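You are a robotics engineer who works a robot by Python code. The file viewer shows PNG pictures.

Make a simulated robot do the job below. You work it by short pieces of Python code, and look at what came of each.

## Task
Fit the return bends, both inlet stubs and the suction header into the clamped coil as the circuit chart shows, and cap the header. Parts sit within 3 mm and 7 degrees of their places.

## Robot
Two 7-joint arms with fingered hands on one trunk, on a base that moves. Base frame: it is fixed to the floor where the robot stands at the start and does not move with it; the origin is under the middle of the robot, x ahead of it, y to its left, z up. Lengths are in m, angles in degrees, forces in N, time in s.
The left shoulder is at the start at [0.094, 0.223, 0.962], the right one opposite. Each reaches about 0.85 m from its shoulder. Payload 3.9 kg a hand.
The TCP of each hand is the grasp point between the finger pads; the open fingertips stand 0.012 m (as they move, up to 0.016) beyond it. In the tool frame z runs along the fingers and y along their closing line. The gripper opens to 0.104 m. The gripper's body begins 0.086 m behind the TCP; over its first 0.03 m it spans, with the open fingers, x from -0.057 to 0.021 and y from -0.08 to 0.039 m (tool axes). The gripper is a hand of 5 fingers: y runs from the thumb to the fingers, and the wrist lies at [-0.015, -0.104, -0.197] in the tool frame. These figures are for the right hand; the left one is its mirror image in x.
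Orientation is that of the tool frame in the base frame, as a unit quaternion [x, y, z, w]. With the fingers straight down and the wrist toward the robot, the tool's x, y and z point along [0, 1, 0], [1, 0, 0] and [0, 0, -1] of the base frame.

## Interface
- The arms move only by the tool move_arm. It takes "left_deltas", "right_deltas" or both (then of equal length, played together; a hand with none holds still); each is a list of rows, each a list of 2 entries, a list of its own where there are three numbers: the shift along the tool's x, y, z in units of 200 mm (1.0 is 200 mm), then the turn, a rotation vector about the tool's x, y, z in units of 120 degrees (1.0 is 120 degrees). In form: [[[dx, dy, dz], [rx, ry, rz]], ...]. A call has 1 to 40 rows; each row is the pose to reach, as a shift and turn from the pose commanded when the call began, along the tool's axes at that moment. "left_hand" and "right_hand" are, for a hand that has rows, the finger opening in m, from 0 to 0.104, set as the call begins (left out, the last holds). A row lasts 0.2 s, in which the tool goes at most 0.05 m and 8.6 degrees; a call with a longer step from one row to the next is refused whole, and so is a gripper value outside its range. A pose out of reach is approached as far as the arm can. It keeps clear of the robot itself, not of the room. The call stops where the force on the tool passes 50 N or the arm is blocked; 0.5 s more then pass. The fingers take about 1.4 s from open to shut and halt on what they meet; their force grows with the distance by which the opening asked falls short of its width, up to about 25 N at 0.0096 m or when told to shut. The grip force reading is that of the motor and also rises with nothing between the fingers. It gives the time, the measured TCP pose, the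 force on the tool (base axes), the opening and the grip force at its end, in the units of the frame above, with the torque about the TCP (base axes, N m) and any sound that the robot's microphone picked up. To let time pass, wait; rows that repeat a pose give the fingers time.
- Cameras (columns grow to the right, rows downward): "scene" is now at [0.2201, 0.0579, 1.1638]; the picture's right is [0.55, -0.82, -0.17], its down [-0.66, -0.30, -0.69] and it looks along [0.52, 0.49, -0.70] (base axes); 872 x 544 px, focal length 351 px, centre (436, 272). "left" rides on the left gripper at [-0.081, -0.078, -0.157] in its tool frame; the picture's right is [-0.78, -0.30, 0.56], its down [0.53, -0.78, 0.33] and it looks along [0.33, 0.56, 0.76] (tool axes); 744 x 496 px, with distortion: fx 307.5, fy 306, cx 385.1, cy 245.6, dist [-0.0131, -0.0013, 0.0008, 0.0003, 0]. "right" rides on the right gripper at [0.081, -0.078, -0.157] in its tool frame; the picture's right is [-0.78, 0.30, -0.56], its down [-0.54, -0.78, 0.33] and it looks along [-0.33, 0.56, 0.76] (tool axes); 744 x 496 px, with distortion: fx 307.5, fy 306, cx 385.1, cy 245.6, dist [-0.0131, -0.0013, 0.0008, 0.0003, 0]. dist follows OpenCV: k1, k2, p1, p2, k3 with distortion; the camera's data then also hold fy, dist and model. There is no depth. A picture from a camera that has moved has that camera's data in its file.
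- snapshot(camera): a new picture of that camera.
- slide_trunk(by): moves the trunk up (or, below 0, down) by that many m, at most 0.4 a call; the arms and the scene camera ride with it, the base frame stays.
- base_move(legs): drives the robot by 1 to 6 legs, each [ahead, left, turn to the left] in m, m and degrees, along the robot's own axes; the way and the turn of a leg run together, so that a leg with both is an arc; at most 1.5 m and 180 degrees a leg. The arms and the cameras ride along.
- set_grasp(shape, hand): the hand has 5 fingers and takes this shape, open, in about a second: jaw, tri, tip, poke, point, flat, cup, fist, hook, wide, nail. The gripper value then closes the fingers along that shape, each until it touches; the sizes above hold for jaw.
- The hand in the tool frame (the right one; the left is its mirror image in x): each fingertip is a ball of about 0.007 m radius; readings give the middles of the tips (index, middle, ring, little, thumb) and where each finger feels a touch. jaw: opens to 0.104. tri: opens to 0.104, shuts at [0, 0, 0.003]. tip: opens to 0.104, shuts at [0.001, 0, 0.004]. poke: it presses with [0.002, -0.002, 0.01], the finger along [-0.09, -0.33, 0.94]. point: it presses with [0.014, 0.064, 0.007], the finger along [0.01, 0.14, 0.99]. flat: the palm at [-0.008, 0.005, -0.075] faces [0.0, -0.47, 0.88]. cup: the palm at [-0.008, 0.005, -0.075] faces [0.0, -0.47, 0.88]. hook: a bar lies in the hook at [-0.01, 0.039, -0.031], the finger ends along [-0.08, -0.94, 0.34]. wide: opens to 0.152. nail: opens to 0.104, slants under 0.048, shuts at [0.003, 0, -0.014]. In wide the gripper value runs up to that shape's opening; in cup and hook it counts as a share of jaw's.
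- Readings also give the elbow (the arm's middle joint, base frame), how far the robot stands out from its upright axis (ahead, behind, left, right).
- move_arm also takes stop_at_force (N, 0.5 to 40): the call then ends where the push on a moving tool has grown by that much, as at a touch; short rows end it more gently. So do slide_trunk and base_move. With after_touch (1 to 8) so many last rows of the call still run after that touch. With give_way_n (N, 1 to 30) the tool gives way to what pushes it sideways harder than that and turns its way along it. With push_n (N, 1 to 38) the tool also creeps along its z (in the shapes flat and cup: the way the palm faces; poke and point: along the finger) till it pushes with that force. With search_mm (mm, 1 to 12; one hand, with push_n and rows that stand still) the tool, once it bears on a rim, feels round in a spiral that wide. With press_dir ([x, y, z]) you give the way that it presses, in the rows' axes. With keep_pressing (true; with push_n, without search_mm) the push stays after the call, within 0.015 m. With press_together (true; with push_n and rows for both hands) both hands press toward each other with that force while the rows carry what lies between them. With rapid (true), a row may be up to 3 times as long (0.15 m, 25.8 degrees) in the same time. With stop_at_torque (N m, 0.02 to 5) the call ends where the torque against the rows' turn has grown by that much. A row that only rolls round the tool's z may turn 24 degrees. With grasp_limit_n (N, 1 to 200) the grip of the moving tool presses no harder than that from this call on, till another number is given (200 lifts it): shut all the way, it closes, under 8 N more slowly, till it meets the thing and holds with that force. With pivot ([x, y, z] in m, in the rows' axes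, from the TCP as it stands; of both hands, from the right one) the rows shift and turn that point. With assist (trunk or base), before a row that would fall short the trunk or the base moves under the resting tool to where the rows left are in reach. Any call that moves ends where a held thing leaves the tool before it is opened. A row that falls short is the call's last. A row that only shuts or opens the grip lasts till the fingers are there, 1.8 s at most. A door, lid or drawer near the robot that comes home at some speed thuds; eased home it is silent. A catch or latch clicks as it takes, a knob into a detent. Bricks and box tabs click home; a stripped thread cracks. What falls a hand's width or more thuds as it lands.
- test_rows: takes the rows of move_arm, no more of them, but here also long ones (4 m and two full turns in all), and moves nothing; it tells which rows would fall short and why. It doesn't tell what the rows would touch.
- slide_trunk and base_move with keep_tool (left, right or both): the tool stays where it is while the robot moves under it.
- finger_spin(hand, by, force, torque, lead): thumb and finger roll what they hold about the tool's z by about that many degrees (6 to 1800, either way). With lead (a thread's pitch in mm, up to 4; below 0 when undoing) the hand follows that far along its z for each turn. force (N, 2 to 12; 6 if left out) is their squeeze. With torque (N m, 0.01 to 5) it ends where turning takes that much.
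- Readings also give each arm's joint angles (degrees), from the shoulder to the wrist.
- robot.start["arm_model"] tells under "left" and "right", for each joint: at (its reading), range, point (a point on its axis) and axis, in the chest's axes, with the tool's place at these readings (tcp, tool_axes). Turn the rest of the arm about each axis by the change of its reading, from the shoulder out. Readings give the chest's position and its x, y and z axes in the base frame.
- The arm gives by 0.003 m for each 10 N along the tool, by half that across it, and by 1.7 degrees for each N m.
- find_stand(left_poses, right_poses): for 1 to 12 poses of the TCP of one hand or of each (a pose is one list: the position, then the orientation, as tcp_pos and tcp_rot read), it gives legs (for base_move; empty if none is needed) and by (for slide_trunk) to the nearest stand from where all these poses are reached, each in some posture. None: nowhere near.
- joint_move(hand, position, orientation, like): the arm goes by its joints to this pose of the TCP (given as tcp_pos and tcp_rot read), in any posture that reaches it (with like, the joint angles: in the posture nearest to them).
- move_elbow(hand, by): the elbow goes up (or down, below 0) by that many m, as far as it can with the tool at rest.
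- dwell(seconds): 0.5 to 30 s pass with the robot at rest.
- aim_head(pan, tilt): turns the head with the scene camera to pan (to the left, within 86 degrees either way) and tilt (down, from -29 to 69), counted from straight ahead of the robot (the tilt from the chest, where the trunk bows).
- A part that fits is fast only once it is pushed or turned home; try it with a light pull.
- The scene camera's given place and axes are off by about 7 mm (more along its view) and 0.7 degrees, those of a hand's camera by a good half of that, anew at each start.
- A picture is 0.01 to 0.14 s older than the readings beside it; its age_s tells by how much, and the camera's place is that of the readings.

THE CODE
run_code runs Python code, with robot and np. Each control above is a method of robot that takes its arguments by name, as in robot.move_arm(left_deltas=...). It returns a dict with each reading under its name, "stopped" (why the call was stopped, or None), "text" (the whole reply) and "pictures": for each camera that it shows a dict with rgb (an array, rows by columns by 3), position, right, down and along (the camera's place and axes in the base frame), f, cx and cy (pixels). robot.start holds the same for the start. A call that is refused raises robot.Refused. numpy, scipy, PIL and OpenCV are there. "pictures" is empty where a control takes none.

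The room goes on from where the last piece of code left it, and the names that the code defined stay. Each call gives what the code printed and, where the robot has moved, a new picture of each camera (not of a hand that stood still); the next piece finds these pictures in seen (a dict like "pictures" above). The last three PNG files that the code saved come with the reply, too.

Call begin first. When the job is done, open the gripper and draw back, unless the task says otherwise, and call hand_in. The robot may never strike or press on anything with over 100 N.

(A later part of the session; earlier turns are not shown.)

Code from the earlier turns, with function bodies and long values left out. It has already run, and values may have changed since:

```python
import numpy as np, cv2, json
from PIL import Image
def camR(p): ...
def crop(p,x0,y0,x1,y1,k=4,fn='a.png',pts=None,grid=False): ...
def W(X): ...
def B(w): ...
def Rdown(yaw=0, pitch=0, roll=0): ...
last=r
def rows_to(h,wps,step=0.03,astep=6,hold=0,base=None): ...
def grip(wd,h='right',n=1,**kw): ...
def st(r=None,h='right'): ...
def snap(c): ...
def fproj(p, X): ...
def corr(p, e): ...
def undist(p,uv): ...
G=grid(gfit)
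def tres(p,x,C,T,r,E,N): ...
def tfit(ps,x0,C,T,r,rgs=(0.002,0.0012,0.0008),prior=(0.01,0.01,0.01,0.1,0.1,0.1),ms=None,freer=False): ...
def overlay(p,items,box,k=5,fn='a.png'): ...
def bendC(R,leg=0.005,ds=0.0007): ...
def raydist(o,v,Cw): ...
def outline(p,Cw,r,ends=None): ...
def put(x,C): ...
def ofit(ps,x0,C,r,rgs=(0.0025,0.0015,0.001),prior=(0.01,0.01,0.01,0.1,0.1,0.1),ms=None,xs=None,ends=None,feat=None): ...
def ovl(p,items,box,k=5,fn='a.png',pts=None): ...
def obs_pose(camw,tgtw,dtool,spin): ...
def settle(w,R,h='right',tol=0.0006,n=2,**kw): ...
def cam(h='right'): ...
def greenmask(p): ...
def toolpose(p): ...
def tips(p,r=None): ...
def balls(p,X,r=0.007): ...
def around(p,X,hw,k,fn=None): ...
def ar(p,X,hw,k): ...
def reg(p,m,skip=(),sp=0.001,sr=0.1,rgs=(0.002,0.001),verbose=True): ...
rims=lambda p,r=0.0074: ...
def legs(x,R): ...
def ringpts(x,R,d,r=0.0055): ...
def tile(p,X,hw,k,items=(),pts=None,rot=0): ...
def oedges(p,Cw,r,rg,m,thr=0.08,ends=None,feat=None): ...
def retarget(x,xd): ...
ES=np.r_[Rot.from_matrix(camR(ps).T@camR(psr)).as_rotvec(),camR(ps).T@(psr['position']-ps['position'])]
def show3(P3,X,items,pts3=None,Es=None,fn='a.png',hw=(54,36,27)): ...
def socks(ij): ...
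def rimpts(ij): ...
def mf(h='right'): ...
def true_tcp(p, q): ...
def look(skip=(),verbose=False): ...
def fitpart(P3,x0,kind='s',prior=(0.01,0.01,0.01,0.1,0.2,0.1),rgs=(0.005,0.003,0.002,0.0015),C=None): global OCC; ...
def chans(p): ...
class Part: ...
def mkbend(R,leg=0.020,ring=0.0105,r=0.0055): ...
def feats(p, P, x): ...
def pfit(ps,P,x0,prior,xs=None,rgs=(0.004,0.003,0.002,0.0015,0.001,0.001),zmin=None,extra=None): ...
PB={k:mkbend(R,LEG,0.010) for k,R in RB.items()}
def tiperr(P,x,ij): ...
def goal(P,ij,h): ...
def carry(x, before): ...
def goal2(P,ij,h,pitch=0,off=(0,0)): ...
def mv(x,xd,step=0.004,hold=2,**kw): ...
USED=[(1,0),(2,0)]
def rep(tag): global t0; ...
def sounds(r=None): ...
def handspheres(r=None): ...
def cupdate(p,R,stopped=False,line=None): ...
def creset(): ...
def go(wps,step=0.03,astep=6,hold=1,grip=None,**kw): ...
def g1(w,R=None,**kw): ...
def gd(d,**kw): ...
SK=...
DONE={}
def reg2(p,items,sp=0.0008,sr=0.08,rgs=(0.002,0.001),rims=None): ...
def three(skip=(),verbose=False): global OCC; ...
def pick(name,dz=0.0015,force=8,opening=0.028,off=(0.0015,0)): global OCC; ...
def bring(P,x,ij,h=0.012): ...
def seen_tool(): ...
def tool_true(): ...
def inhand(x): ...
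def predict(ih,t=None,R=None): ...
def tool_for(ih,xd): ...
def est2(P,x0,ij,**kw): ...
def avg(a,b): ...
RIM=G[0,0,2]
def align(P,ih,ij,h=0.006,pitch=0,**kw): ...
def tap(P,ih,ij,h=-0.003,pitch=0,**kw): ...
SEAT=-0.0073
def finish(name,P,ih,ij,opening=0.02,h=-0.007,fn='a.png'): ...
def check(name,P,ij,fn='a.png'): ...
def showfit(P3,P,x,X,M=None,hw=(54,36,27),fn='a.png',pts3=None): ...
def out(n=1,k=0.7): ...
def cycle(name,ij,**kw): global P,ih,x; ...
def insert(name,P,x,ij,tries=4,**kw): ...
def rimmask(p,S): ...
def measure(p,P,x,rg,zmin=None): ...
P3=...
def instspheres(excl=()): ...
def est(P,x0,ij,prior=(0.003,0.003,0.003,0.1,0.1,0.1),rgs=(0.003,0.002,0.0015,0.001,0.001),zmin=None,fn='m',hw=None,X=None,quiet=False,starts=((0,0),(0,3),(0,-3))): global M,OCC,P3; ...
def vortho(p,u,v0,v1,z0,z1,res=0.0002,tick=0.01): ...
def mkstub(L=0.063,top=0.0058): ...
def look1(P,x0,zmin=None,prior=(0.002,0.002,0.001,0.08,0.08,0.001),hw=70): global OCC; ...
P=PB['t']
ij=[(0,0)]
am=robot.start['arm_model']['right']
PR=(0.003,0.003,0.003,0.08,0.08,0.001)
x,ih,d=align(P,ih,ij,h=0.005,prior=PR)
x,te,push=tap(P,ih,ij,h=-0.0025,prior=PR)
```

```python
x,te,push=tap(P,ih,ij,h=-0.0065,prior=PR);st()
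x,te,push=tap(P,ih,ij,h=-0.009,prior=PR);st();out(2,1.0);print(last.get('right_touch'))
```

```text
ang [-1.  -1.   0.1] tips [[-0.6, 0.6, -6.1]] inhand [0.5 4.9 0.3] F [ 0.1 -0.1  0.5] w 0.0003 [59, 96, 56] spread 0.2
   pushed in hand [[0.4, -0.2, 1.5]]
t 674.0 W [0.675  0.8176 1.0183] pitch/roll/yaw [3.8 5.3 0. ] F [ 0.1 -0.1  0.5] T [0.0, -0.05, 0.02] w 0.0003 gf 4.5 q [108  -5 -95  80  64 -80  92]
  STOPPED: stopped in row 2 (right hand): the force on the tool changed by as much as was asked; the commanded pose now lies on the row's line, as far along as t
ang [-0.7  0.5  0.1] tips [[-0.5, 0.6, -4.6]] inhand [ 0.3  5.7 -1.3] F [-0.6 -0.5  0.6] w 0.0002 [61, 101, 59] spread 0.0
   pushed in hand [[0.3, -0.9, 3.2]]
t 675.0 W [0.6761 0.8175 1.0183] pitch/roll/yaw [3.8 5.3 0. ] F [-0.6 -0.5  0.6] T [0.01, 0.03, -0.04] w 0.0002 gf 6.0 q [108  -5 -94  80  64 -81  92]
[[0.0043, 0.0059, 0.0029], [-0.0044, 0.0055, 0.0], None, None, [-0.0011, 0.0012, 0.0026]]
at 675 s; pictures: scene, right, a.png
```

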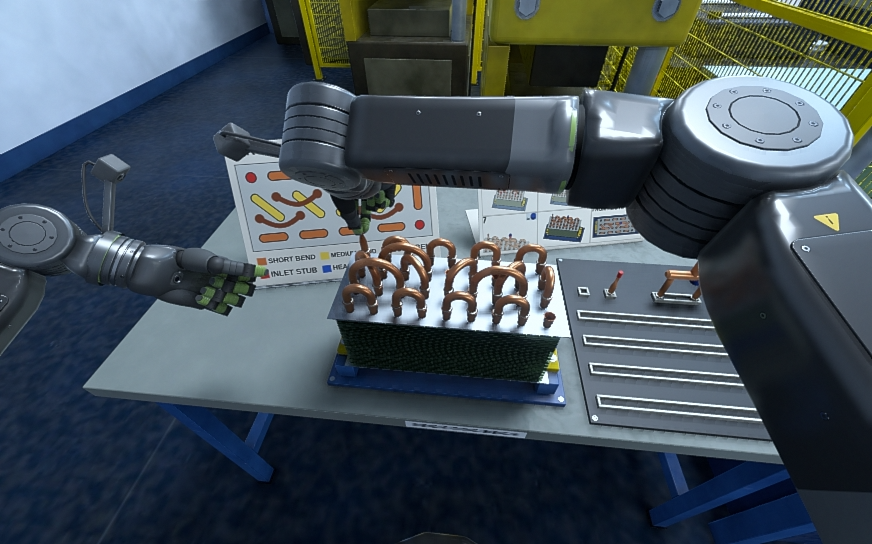

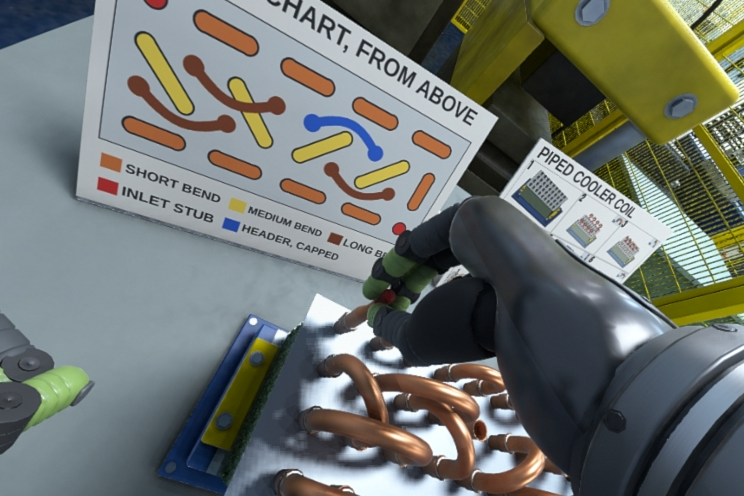

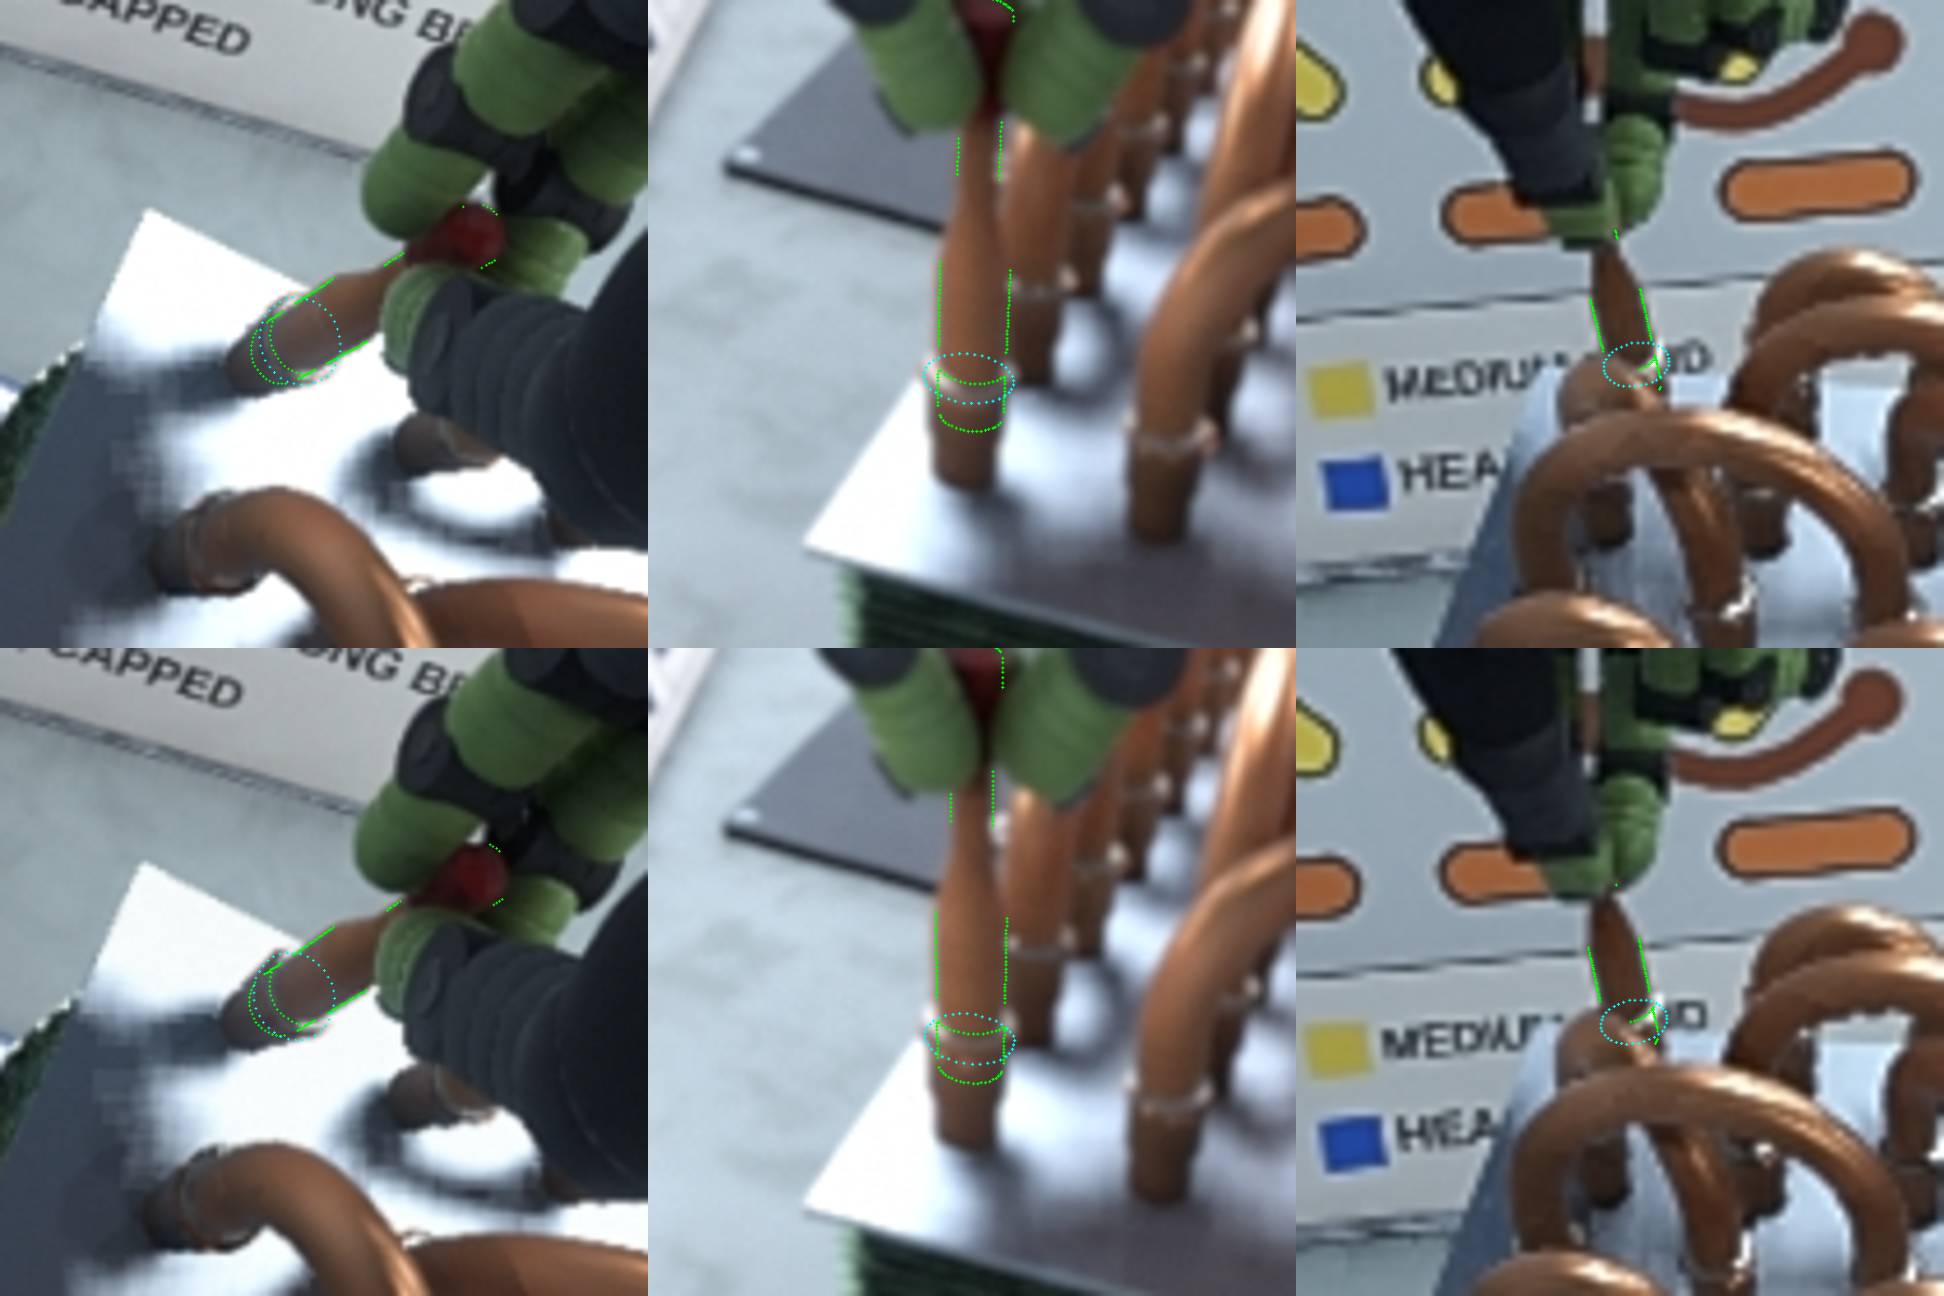

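```python
grip(0.022,n=2);gd((0,0,0.035),step=0.008,hold=2);st()
HWZ=((70,65,45),0.03)
x=est2(P,goal2(P,ij,SEAT),ij,zmin=RIM+0.001,prior=PR);out(1,1.0);print(W(put(x,np.array([[0,0,0.0058]]))))
```

```text
t 678.7 W [0.6768 0.8168 1.0536] pitch/roll/yaw [3.8 5.3 0. ] F [ 0.2 -0.7 -0.3] T [-0.01, 0.0, 0.01] w 0.0225 gf 0.1 q [111  -5 -91  78  66 -83  88]
ang [ 1.6  1.4 -0. ] tips [[-0.9, -0.0, -7.5]] inhand [-5.6  3.1 36.5] F [-0.1  0.1  0.2] w 0.0225 [13, 7, 34] spread 2.3
[[0.6825 0.8144 1.0228]]
at 680 s; pictures: scene, right, a.png
```

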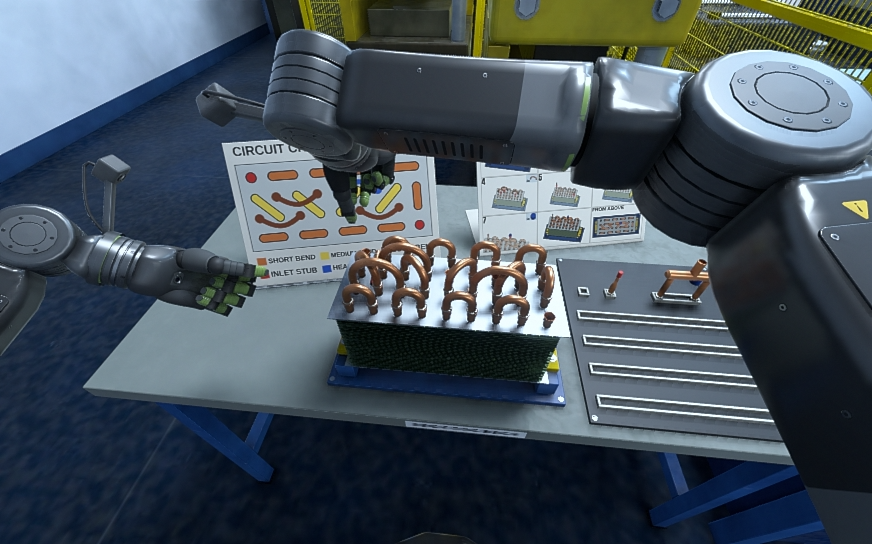

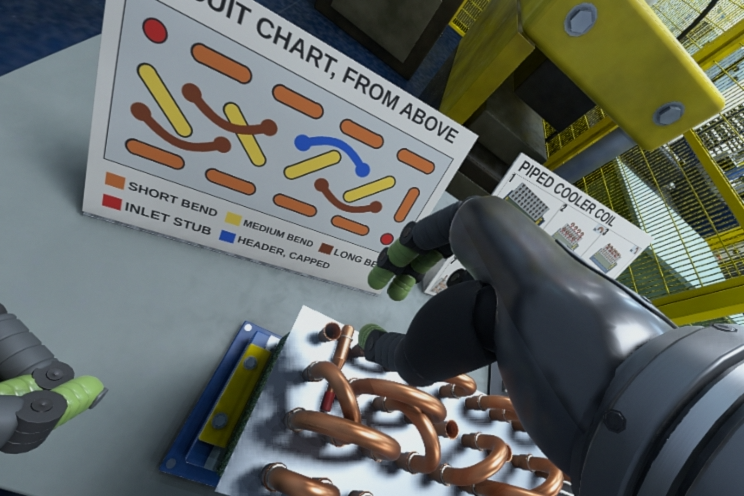

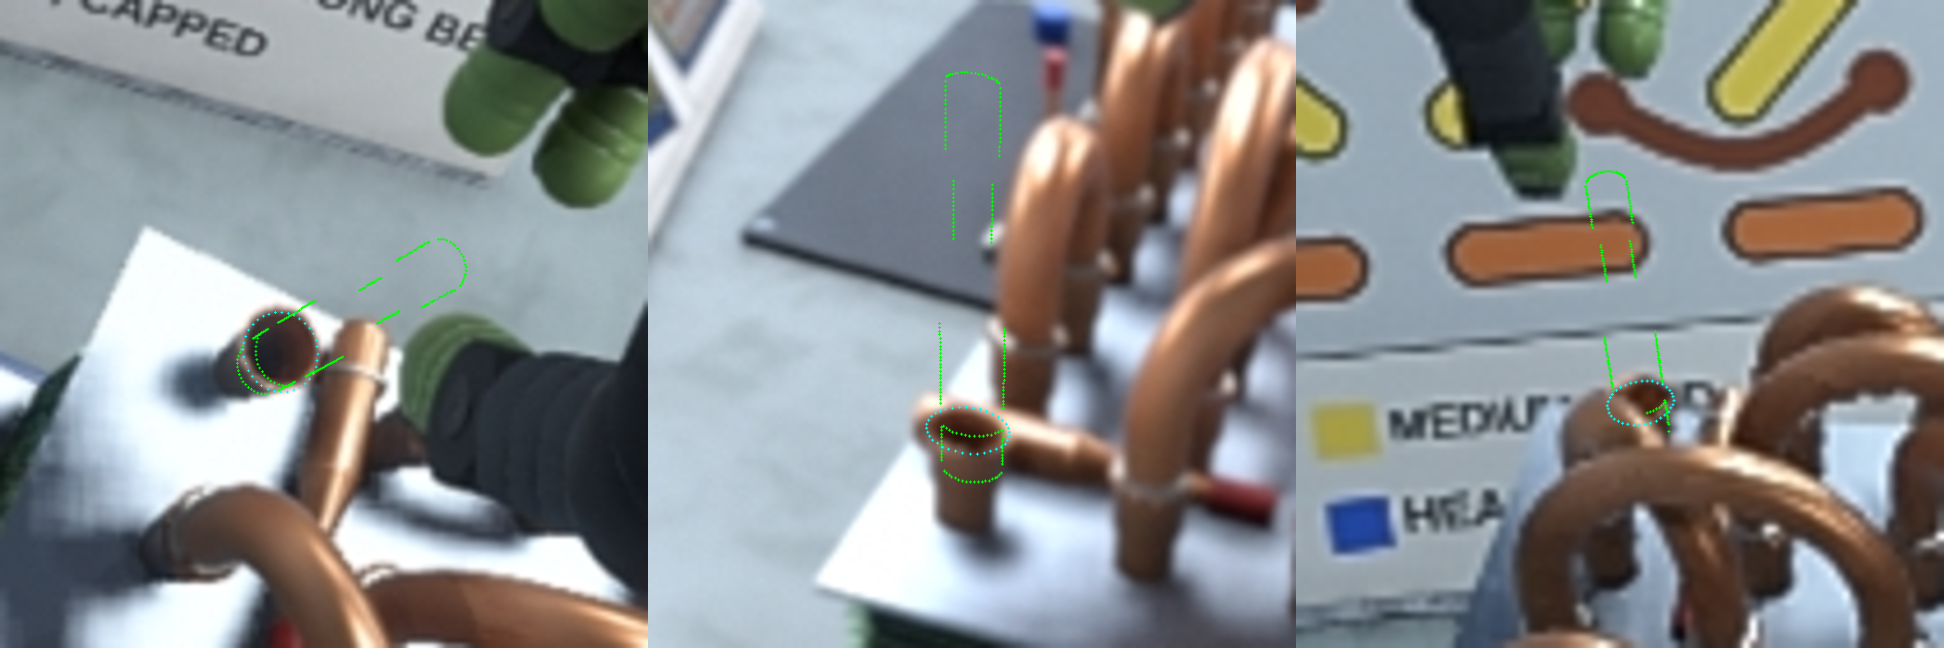

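```python
print(last['text'][:900])
P3=three(skip=list(USED));
ims=[]
for p in P3:
    c=fproj(p,B(np.array([0.66,0.80,0.948]))[None])[0];hw={'right':80,'left':70,'scene':40}[p['cam']]
    ims.append(cv2.resize(crop(p,c[0]-hw,c[1]-hw,c[0]+hw,c[1]+hw,k=6,fn=None),(960,960),interpolation=cv2.INTER_CUBIC))
Image.fromarray(np.hstack(ims[:2])).save('a.png')
for nm,(P_,x_,ij_) in DONE.items():
    if min(i for i,j in ij_)<=1:
        OCC=np.vstack([handspheres(),instspheres(ij_)]);xx,info,_=pfit(P3,P_,x_,(0.003,0.003,0.003,0.1,0.1,0.1),zmin=RIM+0.001,rgs=(0.002,0.001,0.001));print(nm,ij_,np.degrees(xx[3:5]).round(1),tiperr(P_,xx,ij_).tolist(),info['n'])
```

```text
time_s: 678.7
left_tcp_pos: [0.4183, 0.9906, 0.9986]
left_tcp_rot: [0.285, 0.689, -0.636, 0.199]
left_force: [0.3, 0.7, 0.1]
left_mean force: [0.11, -0.12, 0.22]
left_torque: [0.02, -0.02, 0.01]
left_gripper_width: 0.0001
left_grip_force: 0.1
left_shape: fist
left_fingertips: [[-0.0054, -0.0051, -0.058], [0.0096, -0.0071, -0.0583], [0.0249, -0.0103, -0.0634], [0.0367, -0.0104, -0.0672], [-0.0193, 0.0179, -0.0193]]
left_joint angles: [14.9, 63.3, 2.6, 106.3, 116.2, -79.8, 72.9]
left_elbow: [0.0682, 1.1938, 0.9982]
right_tcp_pos: [0.5534, 0.905, 1.0536]
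right_tcp_rot: [0.655, 0.754, 0.055, -0.013]
right_force: [0.3, -0.7, -0.3]
right_mean force: [-0.09, 0.05, 0.18]
right_torque: [-0.01, 0.0, 0.01]
right_gripper_width: 0.0225
right_grip_force: 0.1
right_shape: tri
right_fingertips: [[0.0078, 0.0183, 0.0046], [-0.0089, 0.0187, 0.0035], [-0.0248, -0.0072, -0.0563], [-0.0363, -0.0081, -0.0618]
s2 [(1, 0), (2, 0)] [ 1.6 -0.5] [[-0.0, 1.1, -7.2], [1.6, 1.1, -8.2]] [0, 105, 75]
s5 [(0, 3), (1, 3)] [ 0.1 -0.3] [[0.6, 0.1, -7.7], [0.1, 0.1, -7.7]] [67, 118, 214]
m0 [(0, 1), (1, 2)] [0.2 0.3] [[0.1, 0.4, -7.6], [0.2, 0.4, -7.8]] [123, 167, 128]
l0 [(1, 1), (3, 1)] [ 0.1 -0.7] [[0.5, -0.2, -7.8], [1.7, -0.2, -8.0]] [74, 62, 265]
l1 [(0, 2), (2, 2)] [-0.9  0.2] [[-0.4, 0.2, -7.8], [-0.5, 0.2, -6.8]] [219, 212, 277]
at 680 s; pictures: a.png
```

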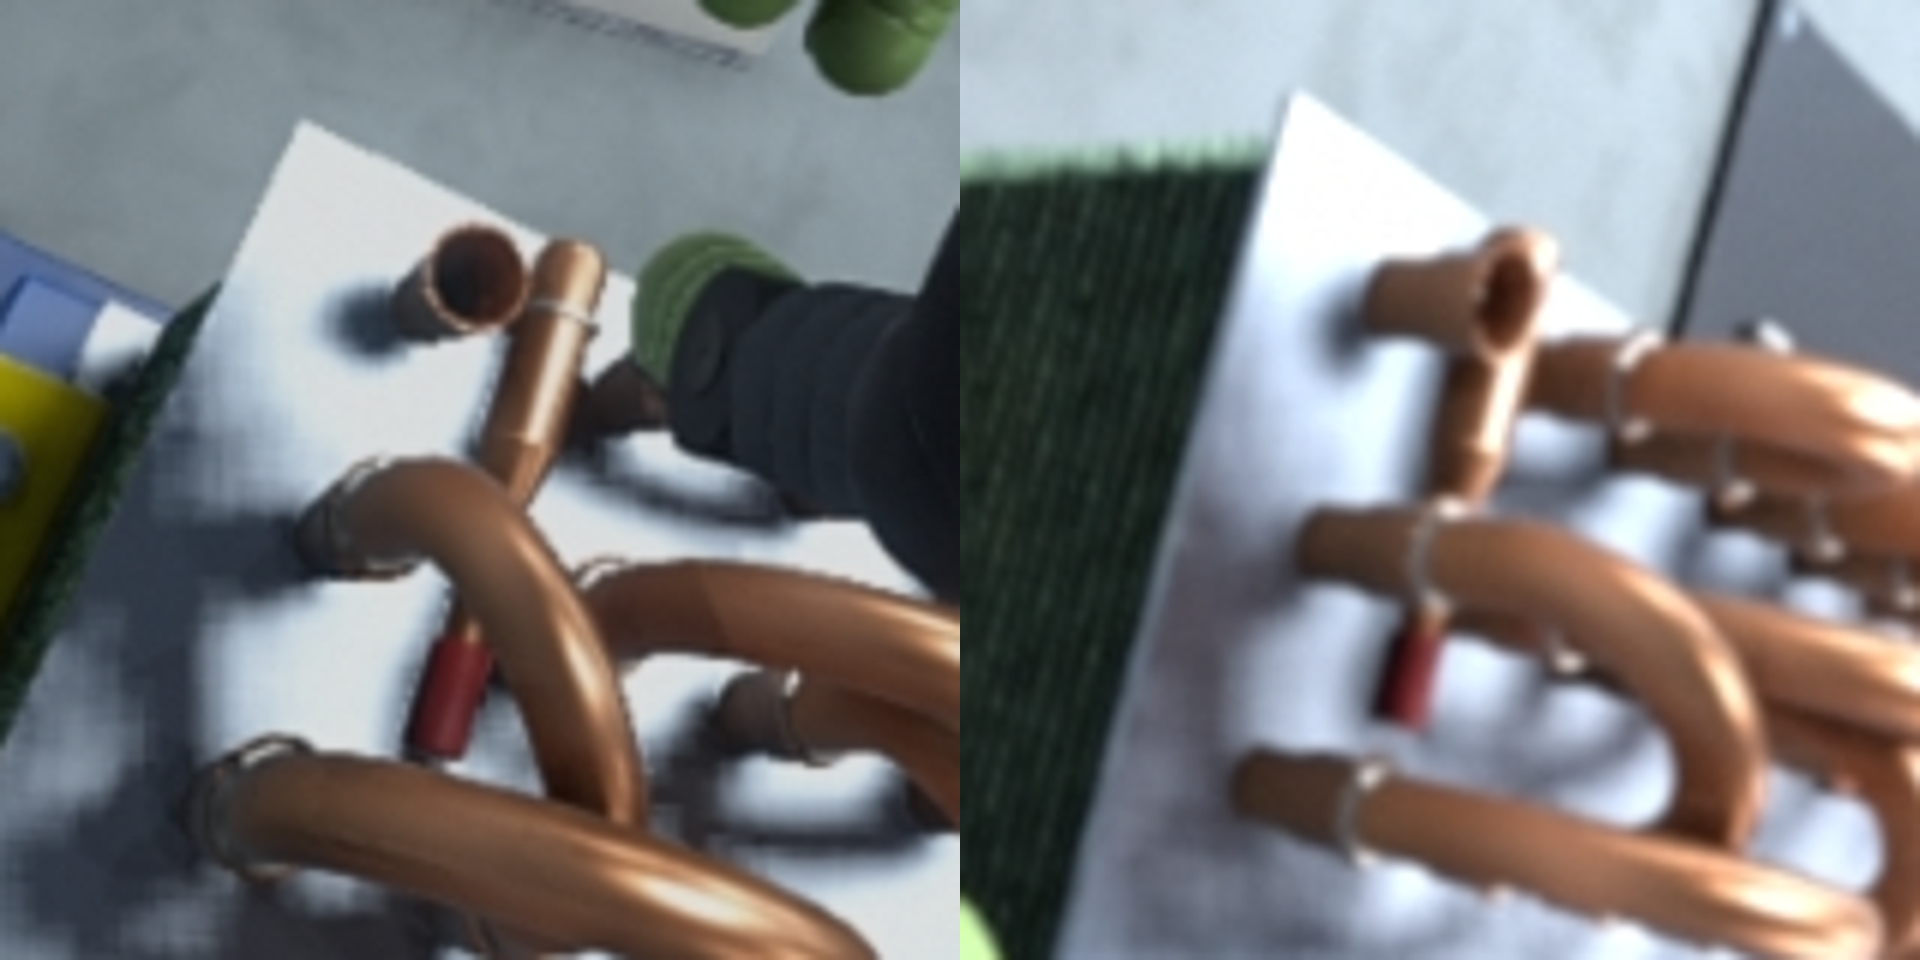

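```python
print(last['text'][900:1600])
OCC=np.vstack([handspheres(),instspheres()]+[np.c_[put(np.r_[G[0,0],0,0,0],SK.C[::2]),SK.r[::2]]])
pr,pl=P3[0],P3[1]
def cpx(p,xy,hw,X=np.array([0.66,0.80,0.948])):
    c=fproj(p,B(X)[None])[0];x0,y0=int(round(c[0]-hw)),int(round(c[1]-hw));return np.array([x0+(xy[0]+.5)*2*hw/960-.5,y0+(xy[1]+.5)*2*hw/960-.5])
def onz(p,uv,z):
    v=undist(p,np.array([uv]))@camR(p).T;o=p['position'];return W(o+v[0]*(z-o[2])/v[0,2])
for xy in[(303,120),(540,235),(630,285),(220,290)]: print('plate',onz(pr,cpx(pr,xy,80),0.9404).round(4))
for xy in[(1297-960,90),(1630-960,325),(1100-960,740)]: print('plateL',onz(pl,cpx(pl,xy,70),0.9404).round(4))
print('thick',onz(pr,cpx(pr,(572,250),80),0.946).round(4),'red',onz(pr,cpx(pr,(438,742),80),0.9446).round(4))
a=onz(pr,cpx(pr,(572,250),80),0.946);c=onz(pr,cpx(pr,(438,742),80),0.9446);d=(c-a)/np.linalg.norm(c-a);print(np.linalg.norm(c-a))
x0=np.r_[c-d*0.0058,np.pi/2,0,np.arctan2(d[0],-d[1])]
xl,info,M=pfit([pr,pl],P,x0,(0.003,0.003,0.002,0.05,0.001,0.1),rgs=(0.003,0.002,0.001,0.001))
print(xl[:3].round(4),np.degrees(xl[3:]).round(1),info,W(put(xl,P.tips)).round(4))
showfit(P3,P,xl,put(xl,P.C).mean(0),None,(60,60,40),'m',None);out(1,1.0)
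```

```text
, [-0.0002, -0.0189, 0.003]]
right_joint angles: [110.8, -5.3, -90.8, 78.5, 66.5, -83.0, 88.5]
right_elbow: [0.4371, 0.5505, 1.2295]
right joints allow a turn about the tool's z of: [40.0, -130.0]
trunk travel left (down, up): [-0.255, 0.136]
robot x, y, heading: [0.0707, 0.6717, 8.8]
stands out: [0.566, 0.391, 0.591, 0.28]
chest position: [0.0629, 0.6706, 1.1393]
chest axes: [[0.9859, 0.1519, -0.0696], [-0.1525, 0.9883, -0.0025], [0.0684, 0.0131, 0.9976]]
head pan, tilt: [4.9, 42.0]
plate [0.7003 0.8453 0.9404]
plate [0.7007 0.803  0.9404]
plate [0.6999 0.7856 0.9404]
plate [0.6717 0.8455 0.9404]
plateL [0.7006 0.844  0.9404]
plateL [0.7002 0.7511 0.9404]
plateL [0.6112 0.8486 0.9404]
thick [0.6986 0.7989 0.946 ] red [0.6276 0.7924 0.9446]
0.0712535990118793
[0.6323 0.7937 0.9466] [ 92.8   0.  -84.9] {'n': [136, 90], 'med': [0.17, 0.32], 'sh': array([ 0. , -0. ,  0.1, -0.1,  0.1, -0.1]), 'good': np.float64(106.0), 'sd': array([0.3, 0.4, 0.8, 0.7, 0.1, 0.4])} [[0.6949 0.7993 0.9497]]
at 680 s; pictures: a.png
```

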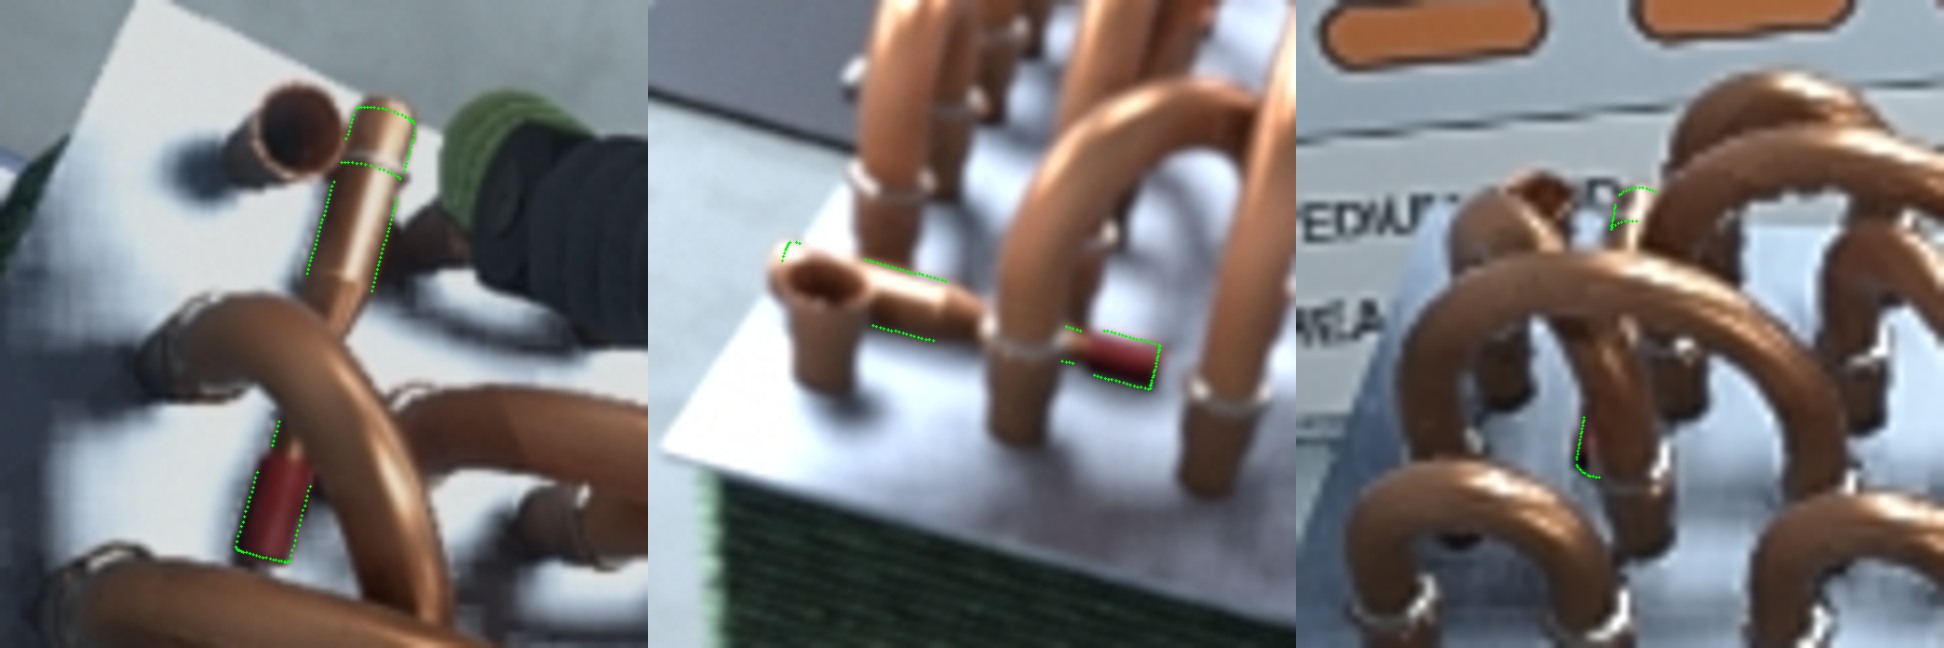

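```python
LV=[P3[0],P3[1]]
def view(w,R,**kw):
    global OCC
    g1(np.array(w),R,step=0.02,astep=7,hold=2,**kw);st();p=three(skip=list(USED))[0];return p
ims=[]
for w_,R_ in[((0.76,0.72,1.085),Rdown(0)),((0.76,0.80,1.085),Rdown(55))]:
    print(robot.test_rows(right_deltas=rows_to('right',[(np.array(w_),R_)],0.02,7,0))['text'][:100].split('\n')[0])
gd((0,0,0.035),step=0.015,hold=0)
for w_,R_ in[((0.76,0.72,1.085),Rdown(0)),((0.76,0.80,1.085),Rdown(55))]:
    p=view(w_,R_);LV.append(p);print(W(p['position']).round(3))
    c=fproj(p,B(np.array([0.668,0.80,0.948]))[None])[0];ims.append(crop(p,c[0]-80,c[1]-80,c[0]+80,c[1]+80,k=6,fn=None))
Image.fromarray(np.hstack(ims)).save('a.png')
```

```text
every row is in reach
every row is in reach
t 682.5 W [0.7609 0.7192 1.0852] pitch/roll/yaw [-0.  -0.3  0.1] F [0.1 0.7 0.6] T [-0.01, -0.02, 0.0] w 0.0224 gf 0.0 q [110   2 -89  66  71 -82  65]
[0.682 0.806 1.246]
t 684.8 W [0.7586 0.8005 1.086 ] pitch/roll/yaw [-0.2 -0.2 55.1] F [ 0.1  0.5 -0.3] T [-0.01, -0.01, 0.01] w 0.0224 gf 0.0 q [107  -6 -82  44  96 -67  -3]
[0.645 0.785 1.246]
at 685 s; pictures: scene, right, a.png
```

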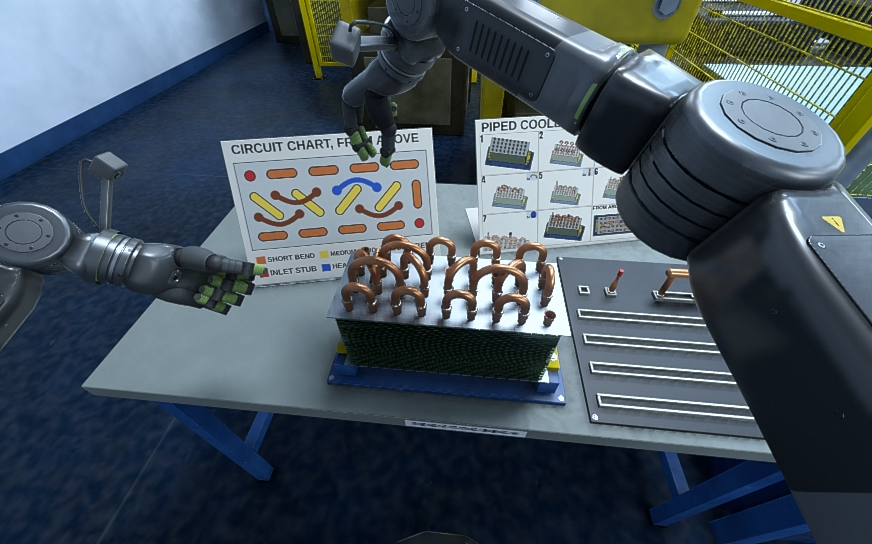

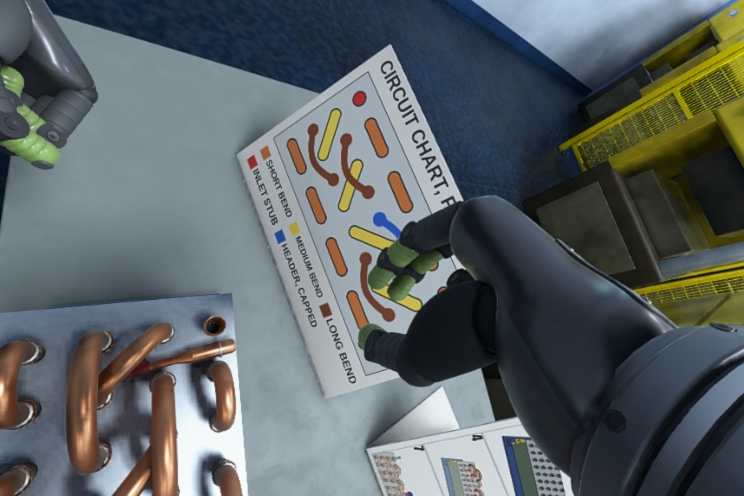

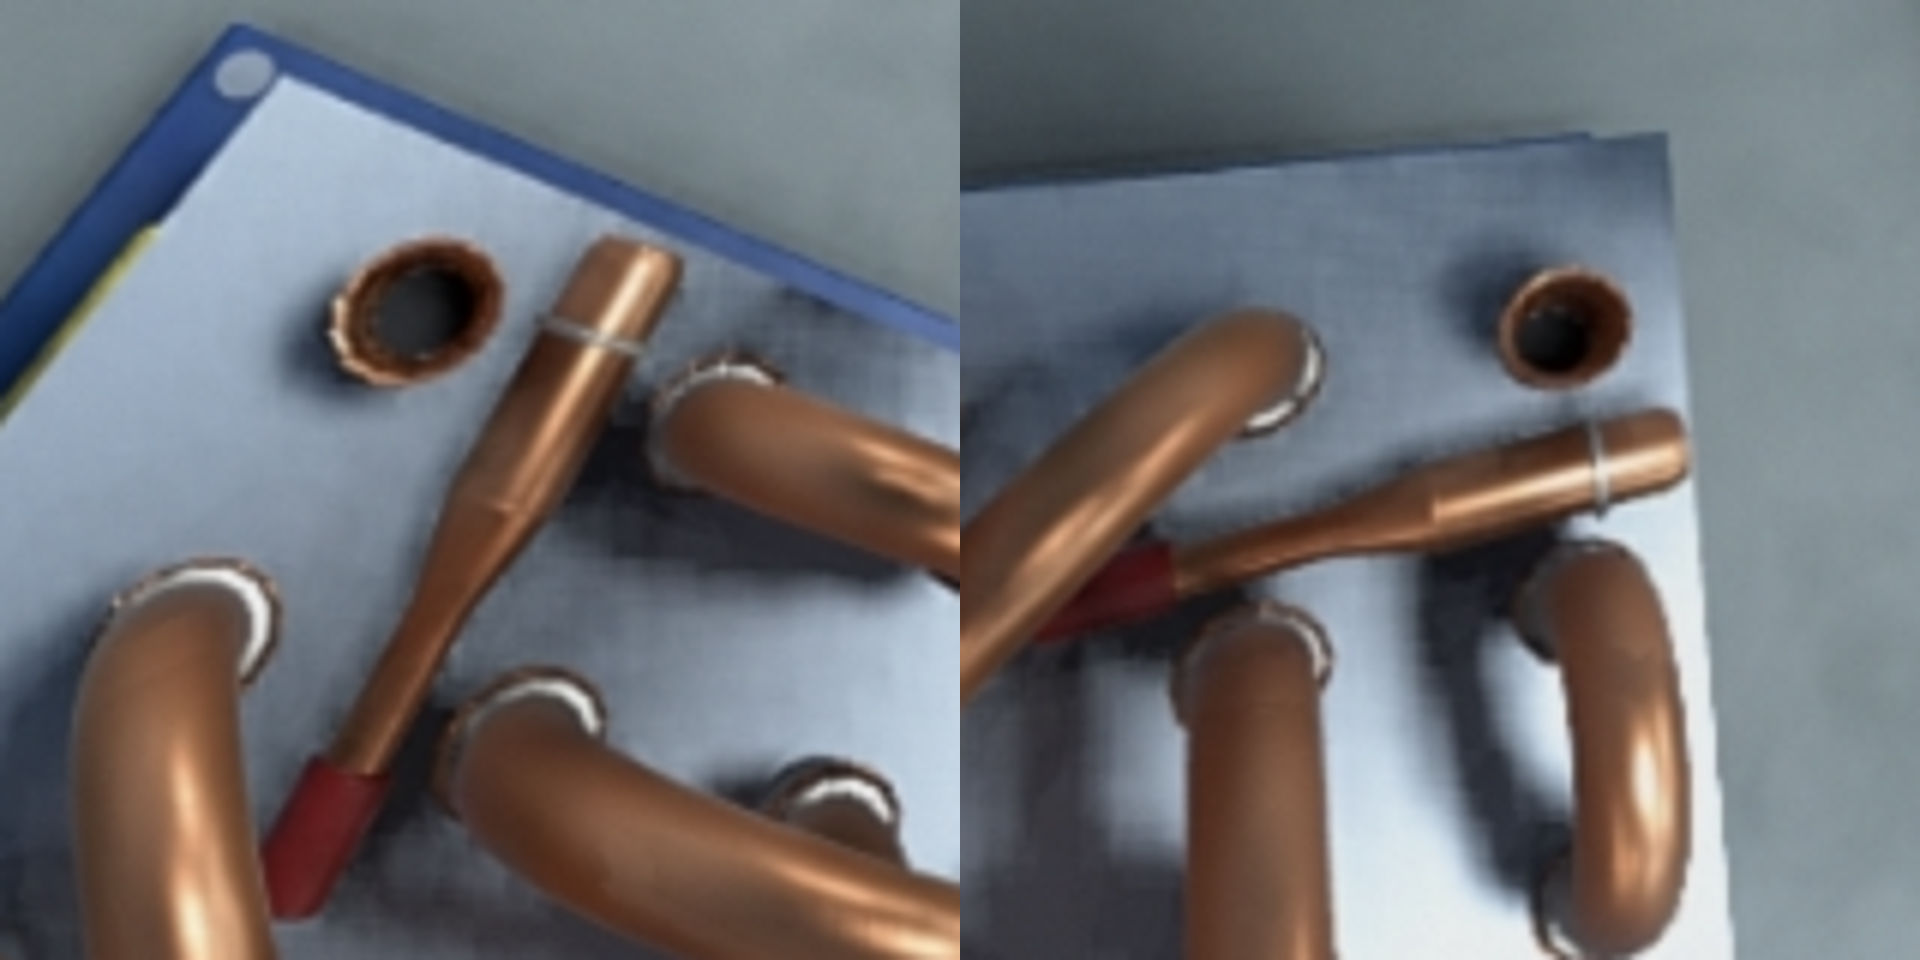

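```python
def mkstub(L=0.0648,top=0.0058):
    z=np.arange(-L+0.0007,top,0.0007);h=z+L
    r=np.interp(h,[0,0.0025,0.0313,0.0433,0.0578,0.0583,0.08],[0.0042,0.0055,0.0055,0.0031,0.0031,0.0042,0.0042])
    C=np.c_[0*z,0*z,z];P=Part(C,r,[((0,0,-L),0.0042,-1),((0,0,top),0.0042,1)],[((0,0,-L+0.0108),0.0062)],[(0,0,-L)])
    P.T=np.tile([0,0,1.],(len(z),1));P.bad=(abs(h-0.0108)<0.0022)|(abs(h-0.058)<0.0015)|((h>0.030)&(h<0.045))|(h<0.003);P.core=(h>0.0055)&(z<top-0.0042)
    return P
P=PB['t']=mkstub()
OCC=np.vstack([instspheres()]+[np.c_[put(np.r_[G[0,0],0,0,0],SK.C[::2]),SK.r[::2]]])
xl,info,M=pfit(LV,P,xl,(0.003,0.003,0.003,0.1,0.001,0.1),rgs=(0.002,0.001,0.001))
print(xl[:3].round(4),np.degrees(xl[3:]).round(1),info,W(put(xl,np.array([[0,0,0.0058],[0,0,-0.0335],[0,0,-0.054],[0,0,-0.0648]]))).round(4))
ims=[]
for p in LV:
    Q,_,_=feats(p,P,xl);q=fproj(p,put(xl,Q));c=fproj(p,put(xl,P.C).mean(0)[None])[0]
    im=crop(p,c[0]-60,c[1]-60,c[0]+60,c[1]+60,k=8,fn=None);x0_,y0_=int(round(c[0]-60)),int(round(c[1]-60))
    for a in q: cv2.circle(im,(int(round((a[0]-x0_+.5)*8-.5)),int(round((a[1]-y0_+.5)*8-.5))),1,(0,255,0),-1)
    ims.append(cv2.resize(im,(900,900)))
Image.fromarray(np.vstack([np.hstack(ims[:2]),np.hstack(ims[2:])])).save('a.png')
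ps_=corr(dict(snap('scene')),ES)
for nm,l in dict(TL=[(LV[3],(391,44)),(ps_,(221,141))],BL=[(LV[3],(238,153)),(LV[0],(82,213))],TR=[(LV[0],(478,135)),(ps_,(433,127))]).items():
    A=np.zeros((3,3));b_=np.zeros(3)
    for p,uv in l:
        v=(undist(p,np.array([uv],float))@camR(p).T)[0];v/=np.linalg.norm(v);Mx=np.eye(3)-np.outer(v,v);A+=Mx;b_+=Mx@p['position']
    print(nm,W(np.linalg.solve(A,b_)).round(3))
print('BR',onz(LV[3],(328,397),0.765).round(3),'BL',onz(LV[3],(238,153),0.765).round(3))
```

```text
[0.6321 0.7942 0.9482] [ 92.1   0.  -85.2] {'n': [150, 95, 166, 156], 'med': [0.18, 0.24, 0.15, 0.16], 'sh': array([-0. , -0. ,  0.1, -0.4, -0. ,  0. ,  0.1,  0. ,  0.1, -0. , -0. ,  0.1]), 'good': np.float64(389.4), 'sd': array([0.1, 0.1, 0.4, 0.4, 0.1, 0.1])} [[0.6263 0.7938 0.948 ]
 [0.6654 0.797  0.9495]
 [0.6858 0.7988 0.9502]
 [0.6966 0.7997 0.9506]]
TL [0.901 1.153 1.027]
BL [0.751 1.115 0.77 ]
TR [1.004 0.74  1.026]
BR [0.854 0.707 0.765] BL [0.756 1.121 0.765]
at 685 s; pictures: a.png
```

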